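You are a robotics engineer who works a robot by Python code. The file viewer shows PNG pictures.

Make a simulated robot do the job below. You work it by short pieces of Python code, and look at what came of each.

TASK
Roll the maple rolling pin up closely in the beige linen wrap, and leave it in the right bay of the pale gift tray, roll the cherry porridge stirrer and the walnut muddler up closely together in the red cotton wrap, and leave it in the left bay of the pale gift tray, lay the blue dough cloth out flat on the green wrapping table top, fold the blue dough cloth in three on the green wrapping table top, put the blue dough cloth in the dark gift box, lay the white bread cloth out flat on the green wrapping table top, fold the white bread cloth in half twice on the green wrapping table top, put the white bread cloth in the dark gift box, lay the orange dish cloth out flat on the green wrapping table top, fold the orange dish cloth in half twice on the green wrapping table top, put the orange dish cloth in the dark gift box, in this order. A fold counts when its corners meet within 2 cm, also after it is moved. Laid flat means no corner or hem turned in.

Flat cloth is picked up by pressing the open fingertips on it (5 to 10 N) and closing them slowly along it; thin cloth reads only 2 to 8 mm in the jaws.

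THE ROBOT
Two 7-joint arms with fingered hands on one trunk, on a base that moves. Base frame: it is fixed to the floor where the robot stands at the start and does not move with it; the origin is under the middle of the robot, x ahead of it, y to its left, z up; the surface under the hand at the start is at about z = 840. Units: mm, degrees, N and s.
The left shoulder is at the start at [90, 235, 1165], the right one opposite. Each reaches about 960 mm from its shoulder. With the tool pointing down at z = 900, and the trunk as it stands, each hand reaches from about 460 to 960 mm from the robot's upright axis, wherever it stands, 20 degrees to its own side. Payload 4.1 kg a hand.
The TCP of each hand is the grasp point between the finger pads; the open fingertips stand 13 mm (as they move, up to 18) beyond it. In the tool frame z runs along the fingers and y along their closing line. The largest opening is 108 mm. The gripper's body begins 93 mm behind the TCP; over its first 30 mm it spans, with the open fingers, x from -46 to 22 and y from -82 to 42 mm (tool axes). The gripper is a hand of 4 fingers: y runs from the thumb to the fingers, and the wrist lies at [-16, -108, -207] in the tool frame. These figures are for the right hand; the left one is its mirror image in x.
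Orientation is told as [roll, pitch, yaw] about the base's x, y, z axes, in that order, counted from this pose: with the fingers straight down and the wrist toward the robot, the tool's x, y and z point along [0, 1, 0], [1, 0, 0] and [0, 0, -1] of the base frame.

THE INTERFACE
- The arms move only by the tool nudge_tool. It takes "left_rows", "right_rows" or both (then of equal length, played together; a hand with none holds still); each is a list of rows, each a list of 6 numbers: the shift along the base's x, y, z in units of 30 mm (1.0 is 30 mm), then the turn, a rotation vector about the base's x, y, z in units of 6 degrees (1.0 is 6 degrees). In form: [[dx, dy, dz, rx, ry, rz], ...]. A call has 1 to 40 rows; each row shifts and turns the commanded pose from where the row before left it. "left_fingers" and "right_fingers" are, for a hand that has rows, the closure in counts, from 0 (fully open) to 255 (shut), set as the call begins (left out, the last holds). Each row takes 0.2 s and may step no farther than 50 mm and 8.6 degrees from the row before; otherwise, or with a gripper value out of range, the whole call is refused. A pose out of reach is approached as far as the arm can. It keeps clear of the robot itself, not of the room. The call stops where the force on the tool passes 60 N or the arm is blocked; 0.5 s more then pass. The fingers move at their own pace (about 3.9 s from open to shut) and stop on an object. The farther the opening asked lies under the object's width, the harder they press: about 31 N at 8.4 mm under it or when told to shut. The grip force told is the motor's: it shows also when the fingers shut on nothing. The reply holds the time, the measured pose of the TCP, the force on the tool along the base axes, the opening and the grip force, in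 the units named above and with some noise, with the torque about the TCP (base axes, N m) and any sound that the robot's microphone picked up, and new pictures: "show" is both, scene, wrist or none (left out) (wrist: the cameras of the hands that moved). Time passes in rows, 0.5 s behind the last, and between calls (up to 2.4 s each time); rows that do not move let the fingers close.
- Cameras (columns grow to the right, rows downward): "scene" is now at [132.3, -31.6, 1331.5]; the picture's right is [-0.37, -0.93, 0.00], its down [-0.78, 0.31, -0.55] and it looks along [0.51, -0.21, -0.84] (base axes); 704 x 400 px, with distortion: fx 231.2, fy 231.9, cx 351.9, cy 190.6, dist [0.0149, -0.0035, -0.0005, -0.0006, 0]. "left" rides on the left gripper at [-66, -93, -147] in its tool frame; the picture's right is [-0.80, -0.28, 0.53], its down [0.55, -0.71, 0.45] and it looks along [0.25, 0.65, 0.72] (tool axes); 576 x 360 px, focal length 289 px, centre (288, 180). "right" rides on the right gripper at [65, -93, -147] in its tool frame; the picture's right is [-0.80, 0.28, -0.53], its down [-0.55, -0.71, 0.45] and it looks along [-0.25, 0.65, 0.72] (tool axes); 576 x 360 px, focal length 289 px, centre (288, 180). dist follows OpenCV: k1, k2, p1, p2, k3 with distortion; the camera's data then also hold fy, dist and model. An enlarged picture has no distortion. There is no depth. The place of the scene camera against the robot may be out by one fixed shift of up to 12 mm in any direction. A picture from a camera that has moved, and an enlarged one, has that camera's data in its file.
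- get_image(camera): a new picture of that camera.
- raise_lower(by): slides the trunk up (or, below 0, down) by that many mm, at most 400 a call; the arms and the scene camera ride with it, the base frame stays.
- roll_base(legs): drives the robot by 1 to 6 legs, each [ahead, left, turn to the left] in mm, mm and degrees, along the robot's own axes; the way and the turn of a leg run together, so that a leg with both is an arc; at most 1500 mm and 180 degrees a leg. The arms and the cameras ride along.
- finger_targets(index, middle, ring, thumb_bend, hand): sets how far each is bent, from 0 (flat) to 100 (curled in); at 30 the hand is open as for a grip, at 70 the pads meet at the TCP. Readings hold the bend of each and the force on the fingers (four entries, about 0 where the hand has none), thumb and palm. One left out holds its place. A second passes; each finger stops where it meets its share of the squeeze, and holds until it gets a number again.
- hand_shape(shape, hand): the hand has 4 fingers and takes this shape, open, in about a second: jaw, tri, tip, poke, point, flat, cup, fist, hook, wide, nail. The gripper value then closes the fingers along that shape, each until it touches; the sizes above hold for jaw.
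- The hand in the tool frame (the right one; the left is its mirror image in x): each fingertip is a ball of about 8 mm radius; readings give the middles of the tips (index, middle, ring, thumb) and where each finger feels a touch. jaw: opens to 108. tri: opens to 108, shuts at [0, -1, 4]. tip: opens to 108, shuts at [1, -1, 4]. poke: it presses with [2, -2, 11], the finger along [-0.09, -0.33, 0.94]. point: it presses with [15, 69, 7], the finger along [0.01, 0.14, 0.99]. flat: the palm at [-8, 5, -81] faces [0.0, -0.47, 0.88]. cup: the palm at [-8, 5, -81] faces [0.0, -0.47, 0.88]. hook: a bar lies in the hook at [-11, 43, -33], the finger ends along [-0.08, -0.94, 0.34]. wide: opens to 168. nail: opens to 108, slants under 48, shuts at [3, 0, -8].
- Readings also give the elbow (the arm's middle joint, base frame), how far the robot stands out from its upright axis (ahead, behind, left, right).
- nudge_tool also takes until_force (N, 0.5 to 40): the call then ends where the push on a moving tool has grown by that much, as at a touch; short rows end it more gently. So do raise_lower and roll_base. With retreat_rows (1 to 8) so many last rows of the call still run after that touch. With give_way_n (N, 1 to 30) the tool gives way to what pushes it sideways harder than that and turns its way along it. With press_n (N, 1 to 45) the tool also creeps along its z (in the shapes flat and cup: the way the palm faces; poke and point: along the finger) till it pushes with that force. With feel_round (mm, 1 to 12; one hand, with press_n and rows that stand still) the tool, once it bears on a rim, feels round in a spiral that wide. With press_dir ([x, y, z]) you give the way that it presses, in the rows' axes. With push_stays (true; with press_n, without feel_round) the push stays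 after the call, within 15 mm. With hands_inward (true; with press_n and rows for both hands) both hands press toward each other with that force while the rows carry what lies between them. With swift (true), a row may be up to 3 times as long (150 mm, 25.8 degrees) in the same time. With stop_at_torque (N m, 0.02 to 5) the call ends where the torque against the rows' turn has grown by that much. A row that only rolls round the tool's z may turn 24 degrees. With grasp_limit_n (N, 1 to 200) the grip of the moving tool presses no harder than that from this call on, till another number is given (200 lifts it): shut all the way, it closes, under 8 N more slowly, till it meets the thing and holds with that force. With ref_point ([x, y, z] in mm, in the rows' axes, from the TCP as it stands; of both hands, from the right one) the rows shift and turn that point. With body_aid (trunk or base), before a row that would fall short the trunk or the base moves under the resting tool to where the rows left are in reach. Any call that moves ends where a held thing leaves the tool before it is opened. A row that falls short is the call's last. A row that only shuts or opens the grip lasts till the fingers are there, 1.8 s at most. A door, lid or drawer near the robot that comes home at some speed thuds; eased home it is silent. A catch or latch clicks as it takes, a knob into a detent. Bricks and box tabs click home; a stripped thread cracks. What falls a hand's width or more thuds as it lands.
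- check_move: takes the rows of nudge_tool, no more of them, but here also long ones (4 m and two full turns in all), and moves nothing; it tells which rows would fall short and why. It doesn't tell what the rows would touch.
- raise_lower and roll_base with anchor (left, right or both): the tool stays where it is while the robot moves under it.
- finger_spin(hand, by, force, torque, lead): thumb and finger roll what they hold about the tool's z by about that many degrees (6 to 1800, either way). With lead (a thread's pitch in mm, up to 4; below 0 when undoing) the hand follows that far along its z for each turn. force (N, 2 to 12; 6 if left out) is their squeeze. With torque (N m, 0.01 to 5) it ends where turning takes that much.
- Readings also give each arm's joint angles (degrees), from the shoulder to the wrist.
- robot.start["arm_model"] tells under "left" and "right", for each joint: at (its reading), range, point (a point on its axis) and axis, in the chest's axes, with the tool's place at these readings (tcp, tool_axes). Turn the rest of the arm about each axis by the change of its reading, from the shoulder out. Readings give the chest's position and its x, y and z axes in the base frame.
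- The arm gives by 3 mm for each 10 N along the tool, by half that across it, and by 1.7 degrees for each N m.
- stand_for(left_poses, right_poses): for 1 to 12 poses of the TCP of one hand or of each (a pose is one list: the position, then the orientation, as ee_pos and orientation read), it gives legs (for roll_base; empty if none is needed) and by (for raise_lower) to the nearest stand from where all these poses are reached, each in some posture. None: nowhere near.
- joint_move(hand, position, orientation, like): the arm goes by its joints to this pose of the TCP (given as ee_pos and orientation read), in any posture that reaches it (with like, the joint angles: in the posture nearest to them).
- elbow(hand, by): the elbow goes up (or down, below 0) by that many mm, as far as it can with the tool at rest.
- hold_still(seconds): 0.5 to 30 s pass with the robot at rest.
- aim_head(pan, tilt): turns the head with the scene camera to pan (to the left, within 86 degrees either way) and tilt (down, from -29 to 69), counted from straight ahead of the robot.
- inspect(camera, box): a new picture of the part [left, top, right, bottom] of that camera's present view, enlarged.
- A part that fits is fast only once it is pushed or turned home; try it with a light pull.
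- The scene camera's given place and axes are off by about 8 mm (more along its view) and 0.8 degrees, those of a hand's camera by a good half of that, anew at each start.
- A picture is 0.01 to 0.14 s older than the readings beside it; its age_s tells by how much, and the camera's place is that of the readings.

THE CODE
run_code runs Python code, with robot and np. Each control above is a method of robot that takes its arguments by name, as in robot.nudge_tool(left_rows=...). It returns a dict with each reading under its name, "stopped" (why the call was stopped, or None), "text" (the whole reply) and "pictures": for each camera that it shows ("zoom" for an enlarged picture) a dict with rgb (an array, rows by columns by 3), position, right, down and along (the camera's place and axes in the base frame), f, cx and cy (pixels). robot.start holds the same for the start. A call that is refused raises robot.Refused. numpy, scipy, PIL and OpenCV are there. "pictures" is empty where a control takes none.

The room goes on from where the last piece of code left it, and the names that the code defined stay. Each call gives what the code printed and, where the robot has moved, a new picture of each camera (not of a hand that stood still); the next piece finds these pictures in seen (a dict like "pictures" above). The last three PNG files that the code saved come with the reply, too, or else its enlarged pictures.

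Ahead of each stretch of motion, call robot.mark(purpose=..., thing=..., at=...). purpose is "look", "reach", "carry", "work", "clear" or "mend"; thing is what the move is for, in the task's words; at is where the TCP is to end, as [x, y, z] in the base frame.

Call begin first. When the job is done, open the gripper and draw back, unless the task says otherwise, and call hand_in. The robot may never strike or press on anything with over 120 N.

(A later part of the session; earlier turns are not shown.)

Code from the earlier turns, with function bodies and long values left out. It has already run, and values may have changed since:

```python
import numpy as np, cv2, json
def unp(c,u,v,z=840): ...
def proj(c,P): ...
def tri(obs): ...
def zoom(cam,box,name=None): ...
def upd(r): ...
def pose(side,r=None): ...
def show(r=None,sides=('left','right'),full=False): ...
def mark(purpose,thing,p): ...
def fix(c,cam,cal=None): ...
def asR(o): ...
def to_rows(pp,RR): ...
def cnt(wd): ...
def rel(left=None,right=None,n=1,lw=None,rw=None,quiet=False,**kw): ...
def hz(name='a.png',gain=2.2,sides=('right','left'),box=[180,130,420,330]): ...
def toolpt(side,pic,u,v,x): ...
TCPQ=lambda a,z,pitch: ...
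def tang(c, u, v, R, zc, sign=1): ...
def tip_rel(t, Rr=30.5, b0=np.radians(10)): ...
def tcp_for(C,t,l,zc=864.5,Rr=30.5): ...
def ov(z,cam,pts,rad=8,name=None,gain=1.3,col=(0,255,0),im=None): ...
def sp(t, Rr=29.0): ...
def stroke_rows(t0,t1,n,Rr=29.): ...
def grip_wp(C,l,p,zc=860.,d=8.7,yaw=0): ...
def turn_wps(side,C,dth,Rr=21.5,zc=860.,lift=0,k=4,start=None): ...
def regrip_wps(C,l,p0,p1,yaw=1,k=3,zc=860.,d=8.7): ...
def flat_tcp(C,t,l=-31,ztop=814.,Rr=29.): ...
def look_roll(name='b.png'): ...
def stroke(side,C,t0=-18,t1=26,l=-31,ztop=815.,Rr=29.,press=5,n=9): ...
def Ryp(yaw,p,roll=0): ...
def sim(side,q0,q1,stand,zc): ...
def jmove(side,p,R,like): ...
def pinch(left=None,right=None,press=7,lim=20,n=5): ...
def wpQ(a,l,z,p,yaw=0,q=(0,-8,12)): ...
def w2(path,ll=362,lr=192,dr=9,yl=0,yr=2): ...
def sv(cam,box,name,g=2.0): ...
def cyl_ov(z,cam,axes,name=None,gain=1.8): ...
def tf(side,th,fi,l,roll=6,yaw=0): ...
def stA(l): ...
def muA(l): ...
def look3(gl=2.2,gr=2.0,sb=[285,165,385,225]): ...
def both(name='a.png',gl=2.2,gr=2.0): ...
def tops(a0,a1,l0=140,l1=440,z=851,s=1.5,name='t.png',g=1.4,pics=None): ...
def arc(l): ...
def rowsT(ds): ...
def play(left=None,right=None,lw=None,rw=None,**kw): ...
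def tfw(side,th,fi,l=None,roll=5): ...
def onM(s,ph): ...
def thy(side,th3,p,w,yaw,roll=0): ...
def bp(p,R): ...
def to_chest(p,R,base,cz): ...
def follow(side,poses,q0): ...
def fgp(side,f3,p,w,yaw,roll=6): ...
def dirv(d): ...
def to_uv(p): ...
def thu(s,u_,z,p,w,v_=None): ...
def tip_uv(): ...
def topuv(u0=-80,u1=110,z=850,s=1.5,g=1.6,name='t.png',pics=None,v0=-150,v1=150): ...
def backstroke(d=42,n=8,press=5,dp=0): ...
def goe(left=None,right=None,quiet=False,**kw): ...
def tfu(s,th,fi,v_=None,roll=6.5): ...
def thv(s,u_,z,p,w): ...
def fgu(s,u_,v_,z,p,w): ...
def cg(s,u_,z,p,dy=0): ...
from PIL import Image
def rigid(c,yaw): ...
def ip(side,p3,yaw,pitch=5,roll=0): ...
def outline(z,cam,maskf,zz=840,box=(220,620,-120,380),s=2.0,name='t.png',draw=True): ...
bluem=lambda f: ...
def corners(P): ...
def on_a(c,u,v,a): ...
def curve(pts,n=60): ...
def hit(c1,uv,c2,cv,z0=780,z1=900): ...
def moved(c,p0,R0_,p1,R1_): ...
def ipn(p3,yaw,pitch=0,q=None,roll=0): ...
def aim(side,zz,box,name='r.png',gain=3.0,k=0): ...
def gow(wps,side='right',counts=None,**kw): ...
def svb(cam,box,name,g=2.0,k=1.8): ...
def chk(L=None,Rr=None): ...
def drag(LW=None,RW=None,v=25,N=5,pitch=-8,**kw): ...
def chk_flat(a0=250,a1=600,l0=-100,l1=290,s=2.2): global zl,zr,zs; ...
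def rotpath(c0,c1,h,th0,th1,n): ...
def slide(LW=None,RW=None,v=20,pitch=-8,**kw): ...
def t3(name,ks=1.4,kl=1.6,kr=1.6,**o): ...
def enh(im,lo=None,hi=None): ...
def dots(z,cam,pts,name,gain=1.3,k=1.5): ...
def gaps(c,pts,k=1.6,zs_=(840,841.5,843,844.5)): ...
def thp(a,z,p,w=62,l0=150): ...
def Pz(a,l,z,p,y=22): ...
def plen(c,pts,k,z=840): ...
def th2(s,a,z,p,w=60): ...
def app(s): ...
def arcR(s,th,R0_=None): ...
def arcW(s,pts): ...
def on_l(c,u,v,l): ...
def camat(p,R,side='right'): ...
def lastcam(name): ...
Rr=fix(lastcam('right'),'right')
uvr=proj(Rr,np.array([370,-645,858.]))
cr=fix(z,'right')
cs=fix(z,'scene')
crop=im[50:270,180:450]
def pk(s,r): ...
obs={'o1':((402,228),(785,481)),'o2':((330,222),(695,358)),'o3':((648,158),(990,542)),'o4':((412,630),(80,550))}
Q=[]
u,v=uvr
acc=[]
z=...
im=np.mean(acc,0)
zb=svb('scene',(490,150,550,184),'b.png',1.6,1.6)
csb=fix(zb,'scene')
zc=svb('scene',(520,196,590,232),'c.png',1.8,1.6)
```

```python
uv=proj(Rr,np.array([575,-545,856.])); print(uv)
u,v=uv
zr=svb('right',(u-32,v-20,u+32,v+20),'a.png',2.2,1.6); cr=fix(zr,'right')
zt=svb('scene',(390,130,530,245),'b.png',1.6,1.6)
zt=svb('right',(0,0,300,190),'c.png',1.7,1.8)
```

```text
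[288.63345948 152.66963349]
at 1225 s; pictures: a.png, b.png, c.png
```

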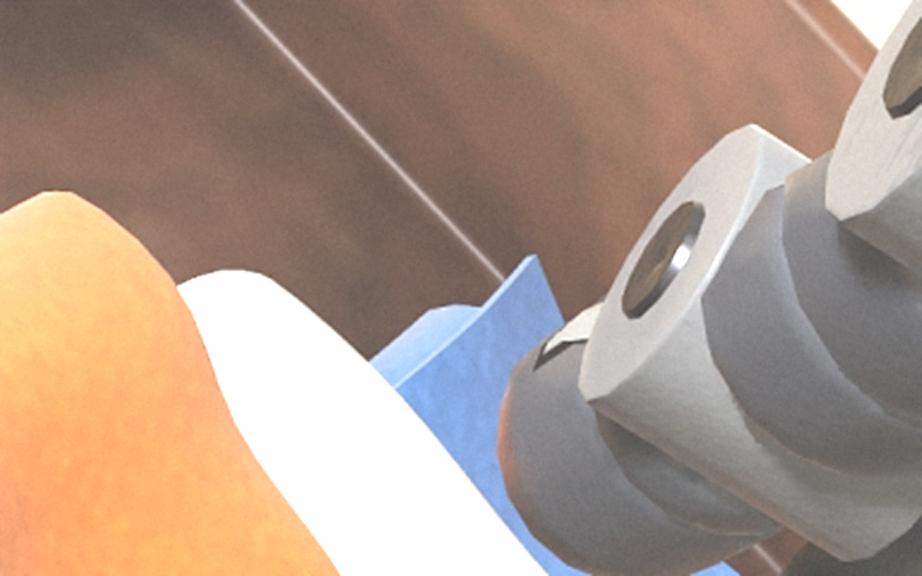

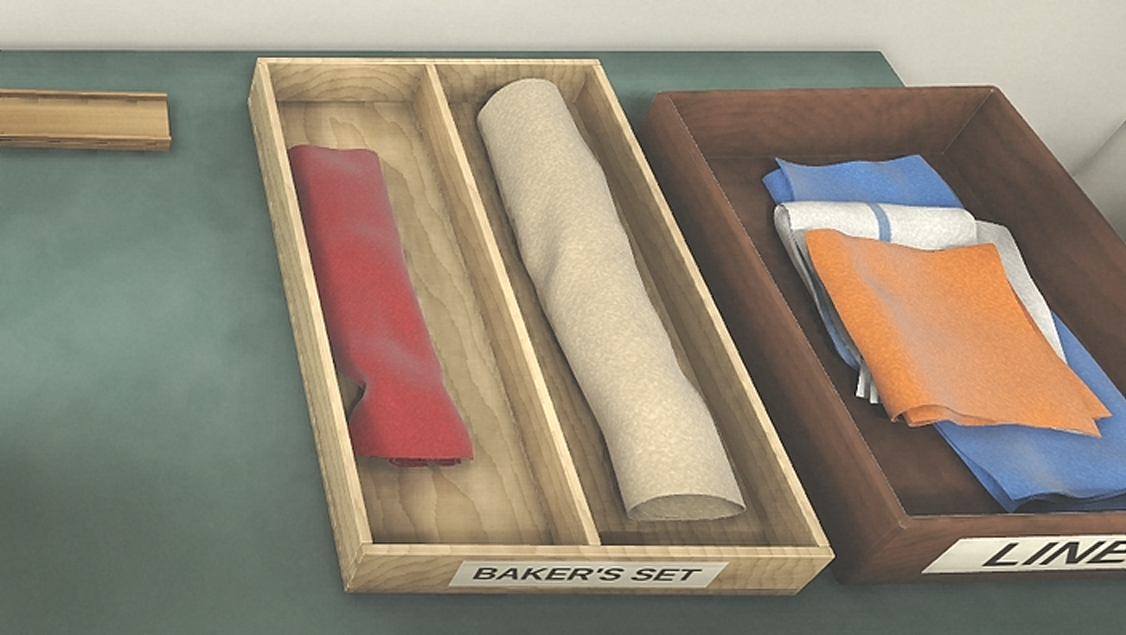

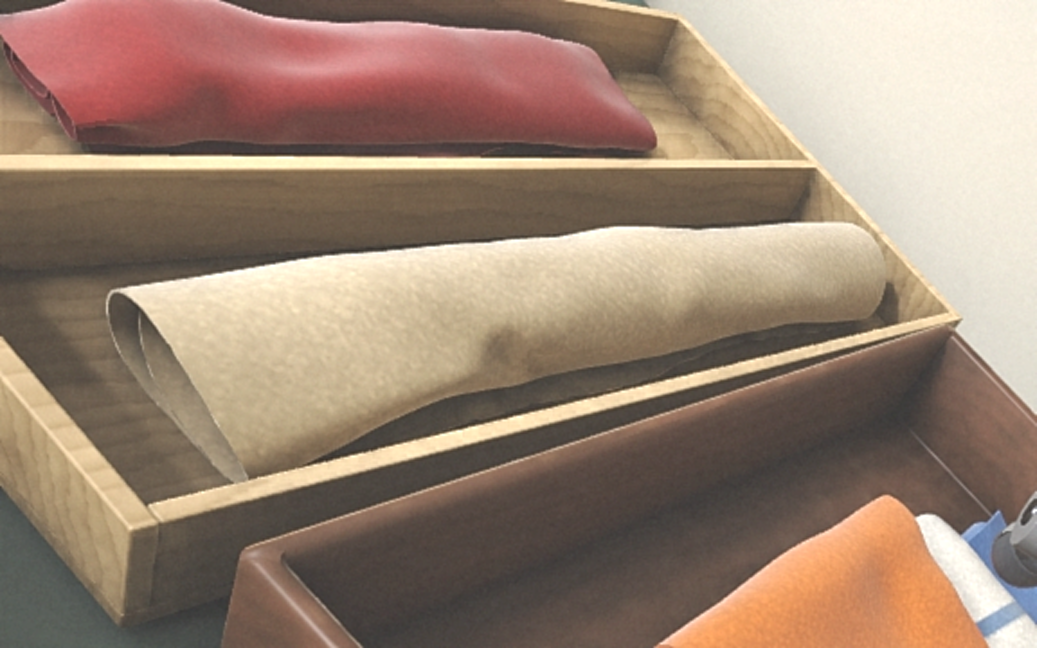

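```python
A,e=tri([(csb,166/1.6,158/1.6),(cr,532/1.6,256/1.6)]); print(A.round(1),e)
Bf,e=tri([(csb,120/1.6,232/1.6),(cr,432/1.6,309/1.6)]); print(Bf.round(1),e, np.linalg.norm(A-Bf), np.linalg.norm((A-Bf)[:2]))
pl,Rl=pose('left'); pr,Rr_=pose('right')
WL=[(pl+[-30,10,35],Rl)]; WR=[(pr+[-45,15,45],Rr_)]
chk(WL,WR)
```

```text
[ 577.3 -546.5  863.9] [array([ 0.4, -0.9]), array([-1.5,  0.8])]
[ 572.3 -542.6  851.1] [array([ 2.2, -5.3]), array([-8.2,  4.5])] 14.333135163274754 6.3877251798836285
every row is in reach
at 1225 s; pictures: scene
```

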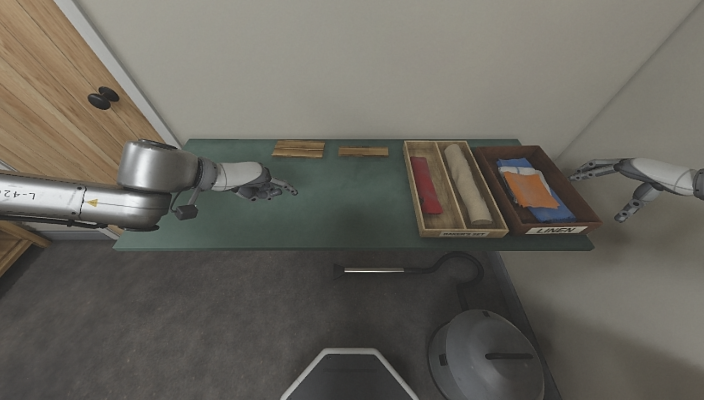

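```python
mark('clear','orange dish cloth',WR[0][0])
r=goe(right=WR,rw=108,v=30)
mark('clear','orange dish cloth',pose('left')[0])
r=upd(robot.hand_shape(shape='jaw',hand='left')); show(r,full=True)
zt=svb('scene',(390,130,620,250),'b.png',1.6,1.6)
zs1=svb('scene',(535,192,575,215),'c.png',1.6,1.4)
```

```text
right pos [ 269.8 -599.6 1030. ] ori [  0.2 -10.   21.9] F [ 0.5 -0.6 -0.5] w 105.8 gf 0.0 ff [0.1, 0.1, 0.0, 0.0, 0.0, 0.0]
  | right joints allow a turn about the tool's z of: [10.0, -310.0]
  | stops so far: 1
left pos [299.7 182.9 968.1] ori [  0.1  -7.3 -54.2] F [-1.9 -1.5  1.7] w 98.8 gf 0.0 ff [0.0, 0.1, 0.0, 0.1, 0.1, 0.0]
   q [80.6, 84.1, -114.4, 135.0, 20.0, -15.7, 59.5] elbow [  69.  551. 1326.] tips [[328.3, 128.7, 972.0], [338.3, 145.9, 971.0], [353.4, 155.8, 972.5], [273.8, 231.0, 956.4]]
right pos [ 270.5 -599.7 1029.8] ori [ 0.3 -9.9 21.9] F [-0.1 -0.4 -0.2] w 105.8 gf 0.1 ff [0.0, 0.1, 0.0, 0.1, 0.0, 0.0]
   q [-53.1, 94.7, 27.1, 95.7, -36.6, 31.0, 117.5] elbow [-179. -637. 1306.] tips [[323.3, -569.2, 1035.8], [332.1, -585.1, 1035.6], [337.4, -602.6, 1039.9], [217.0, -630.0, 1017.3]]
  | stops so far: 1
at 1227 s; pictures: scene, right, left, b.png, c.png
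```

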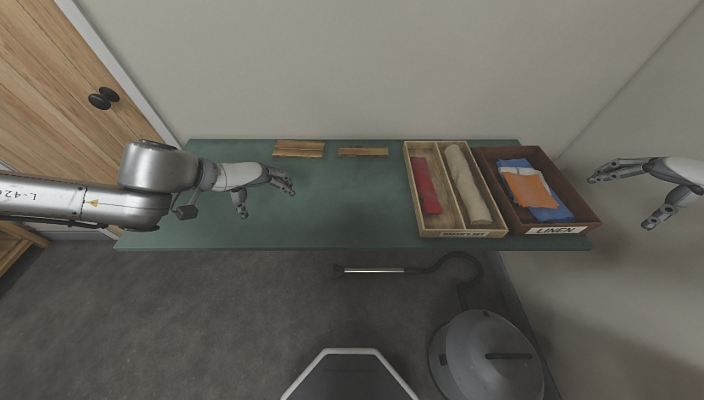

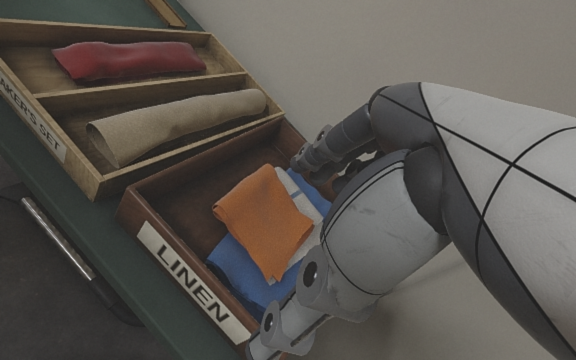

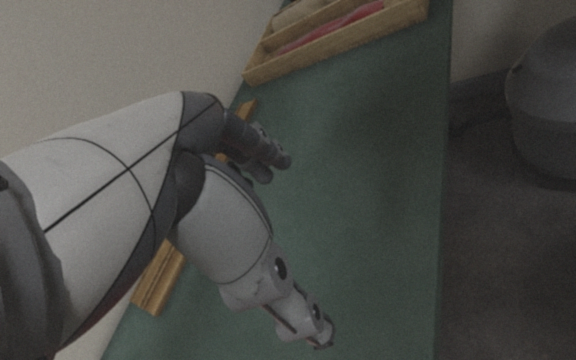

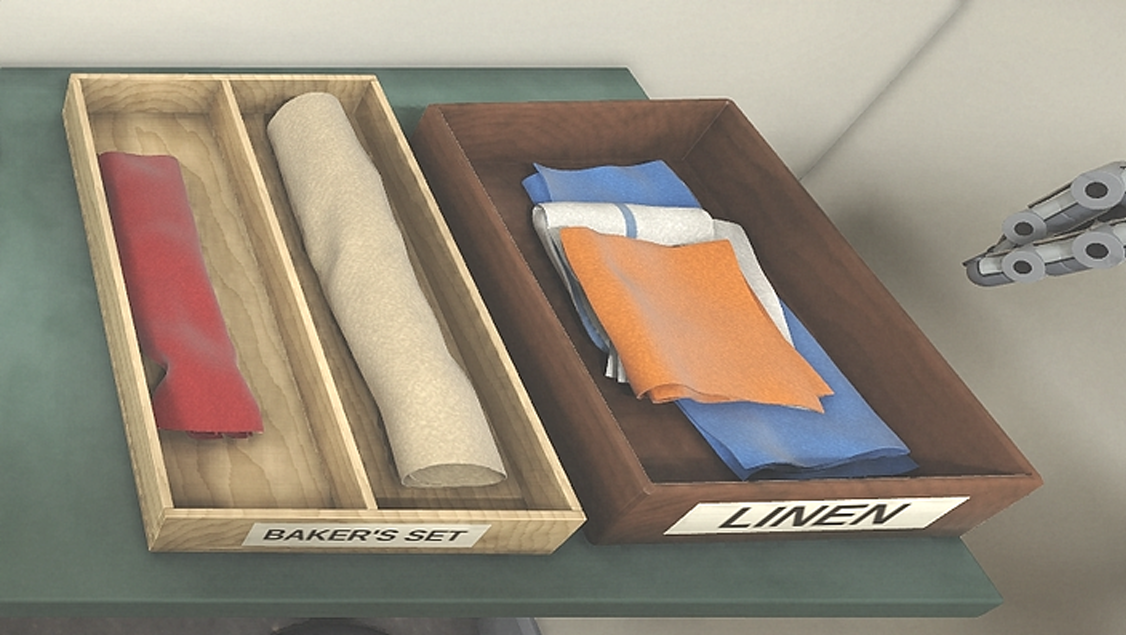

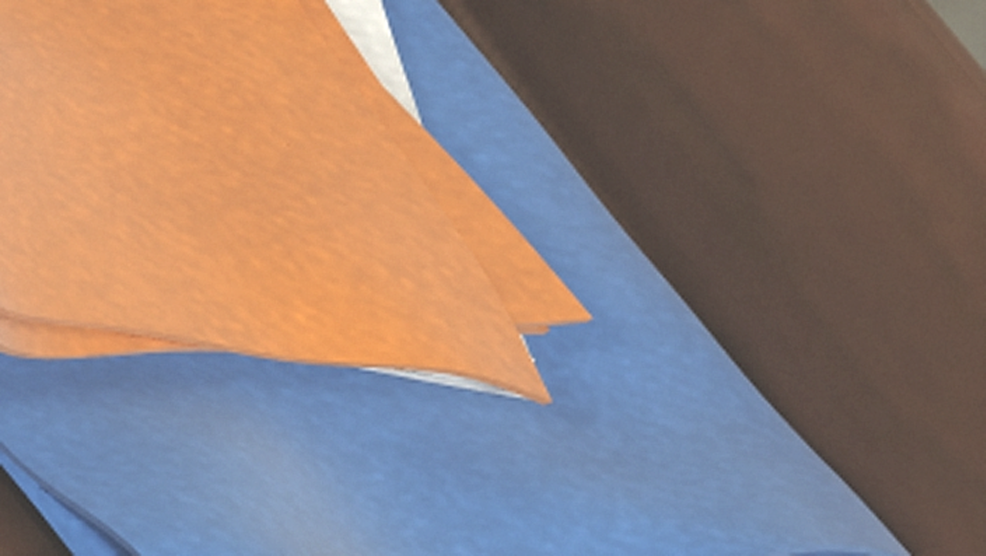

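Request:
hand_in()

```text
Handed in.
```

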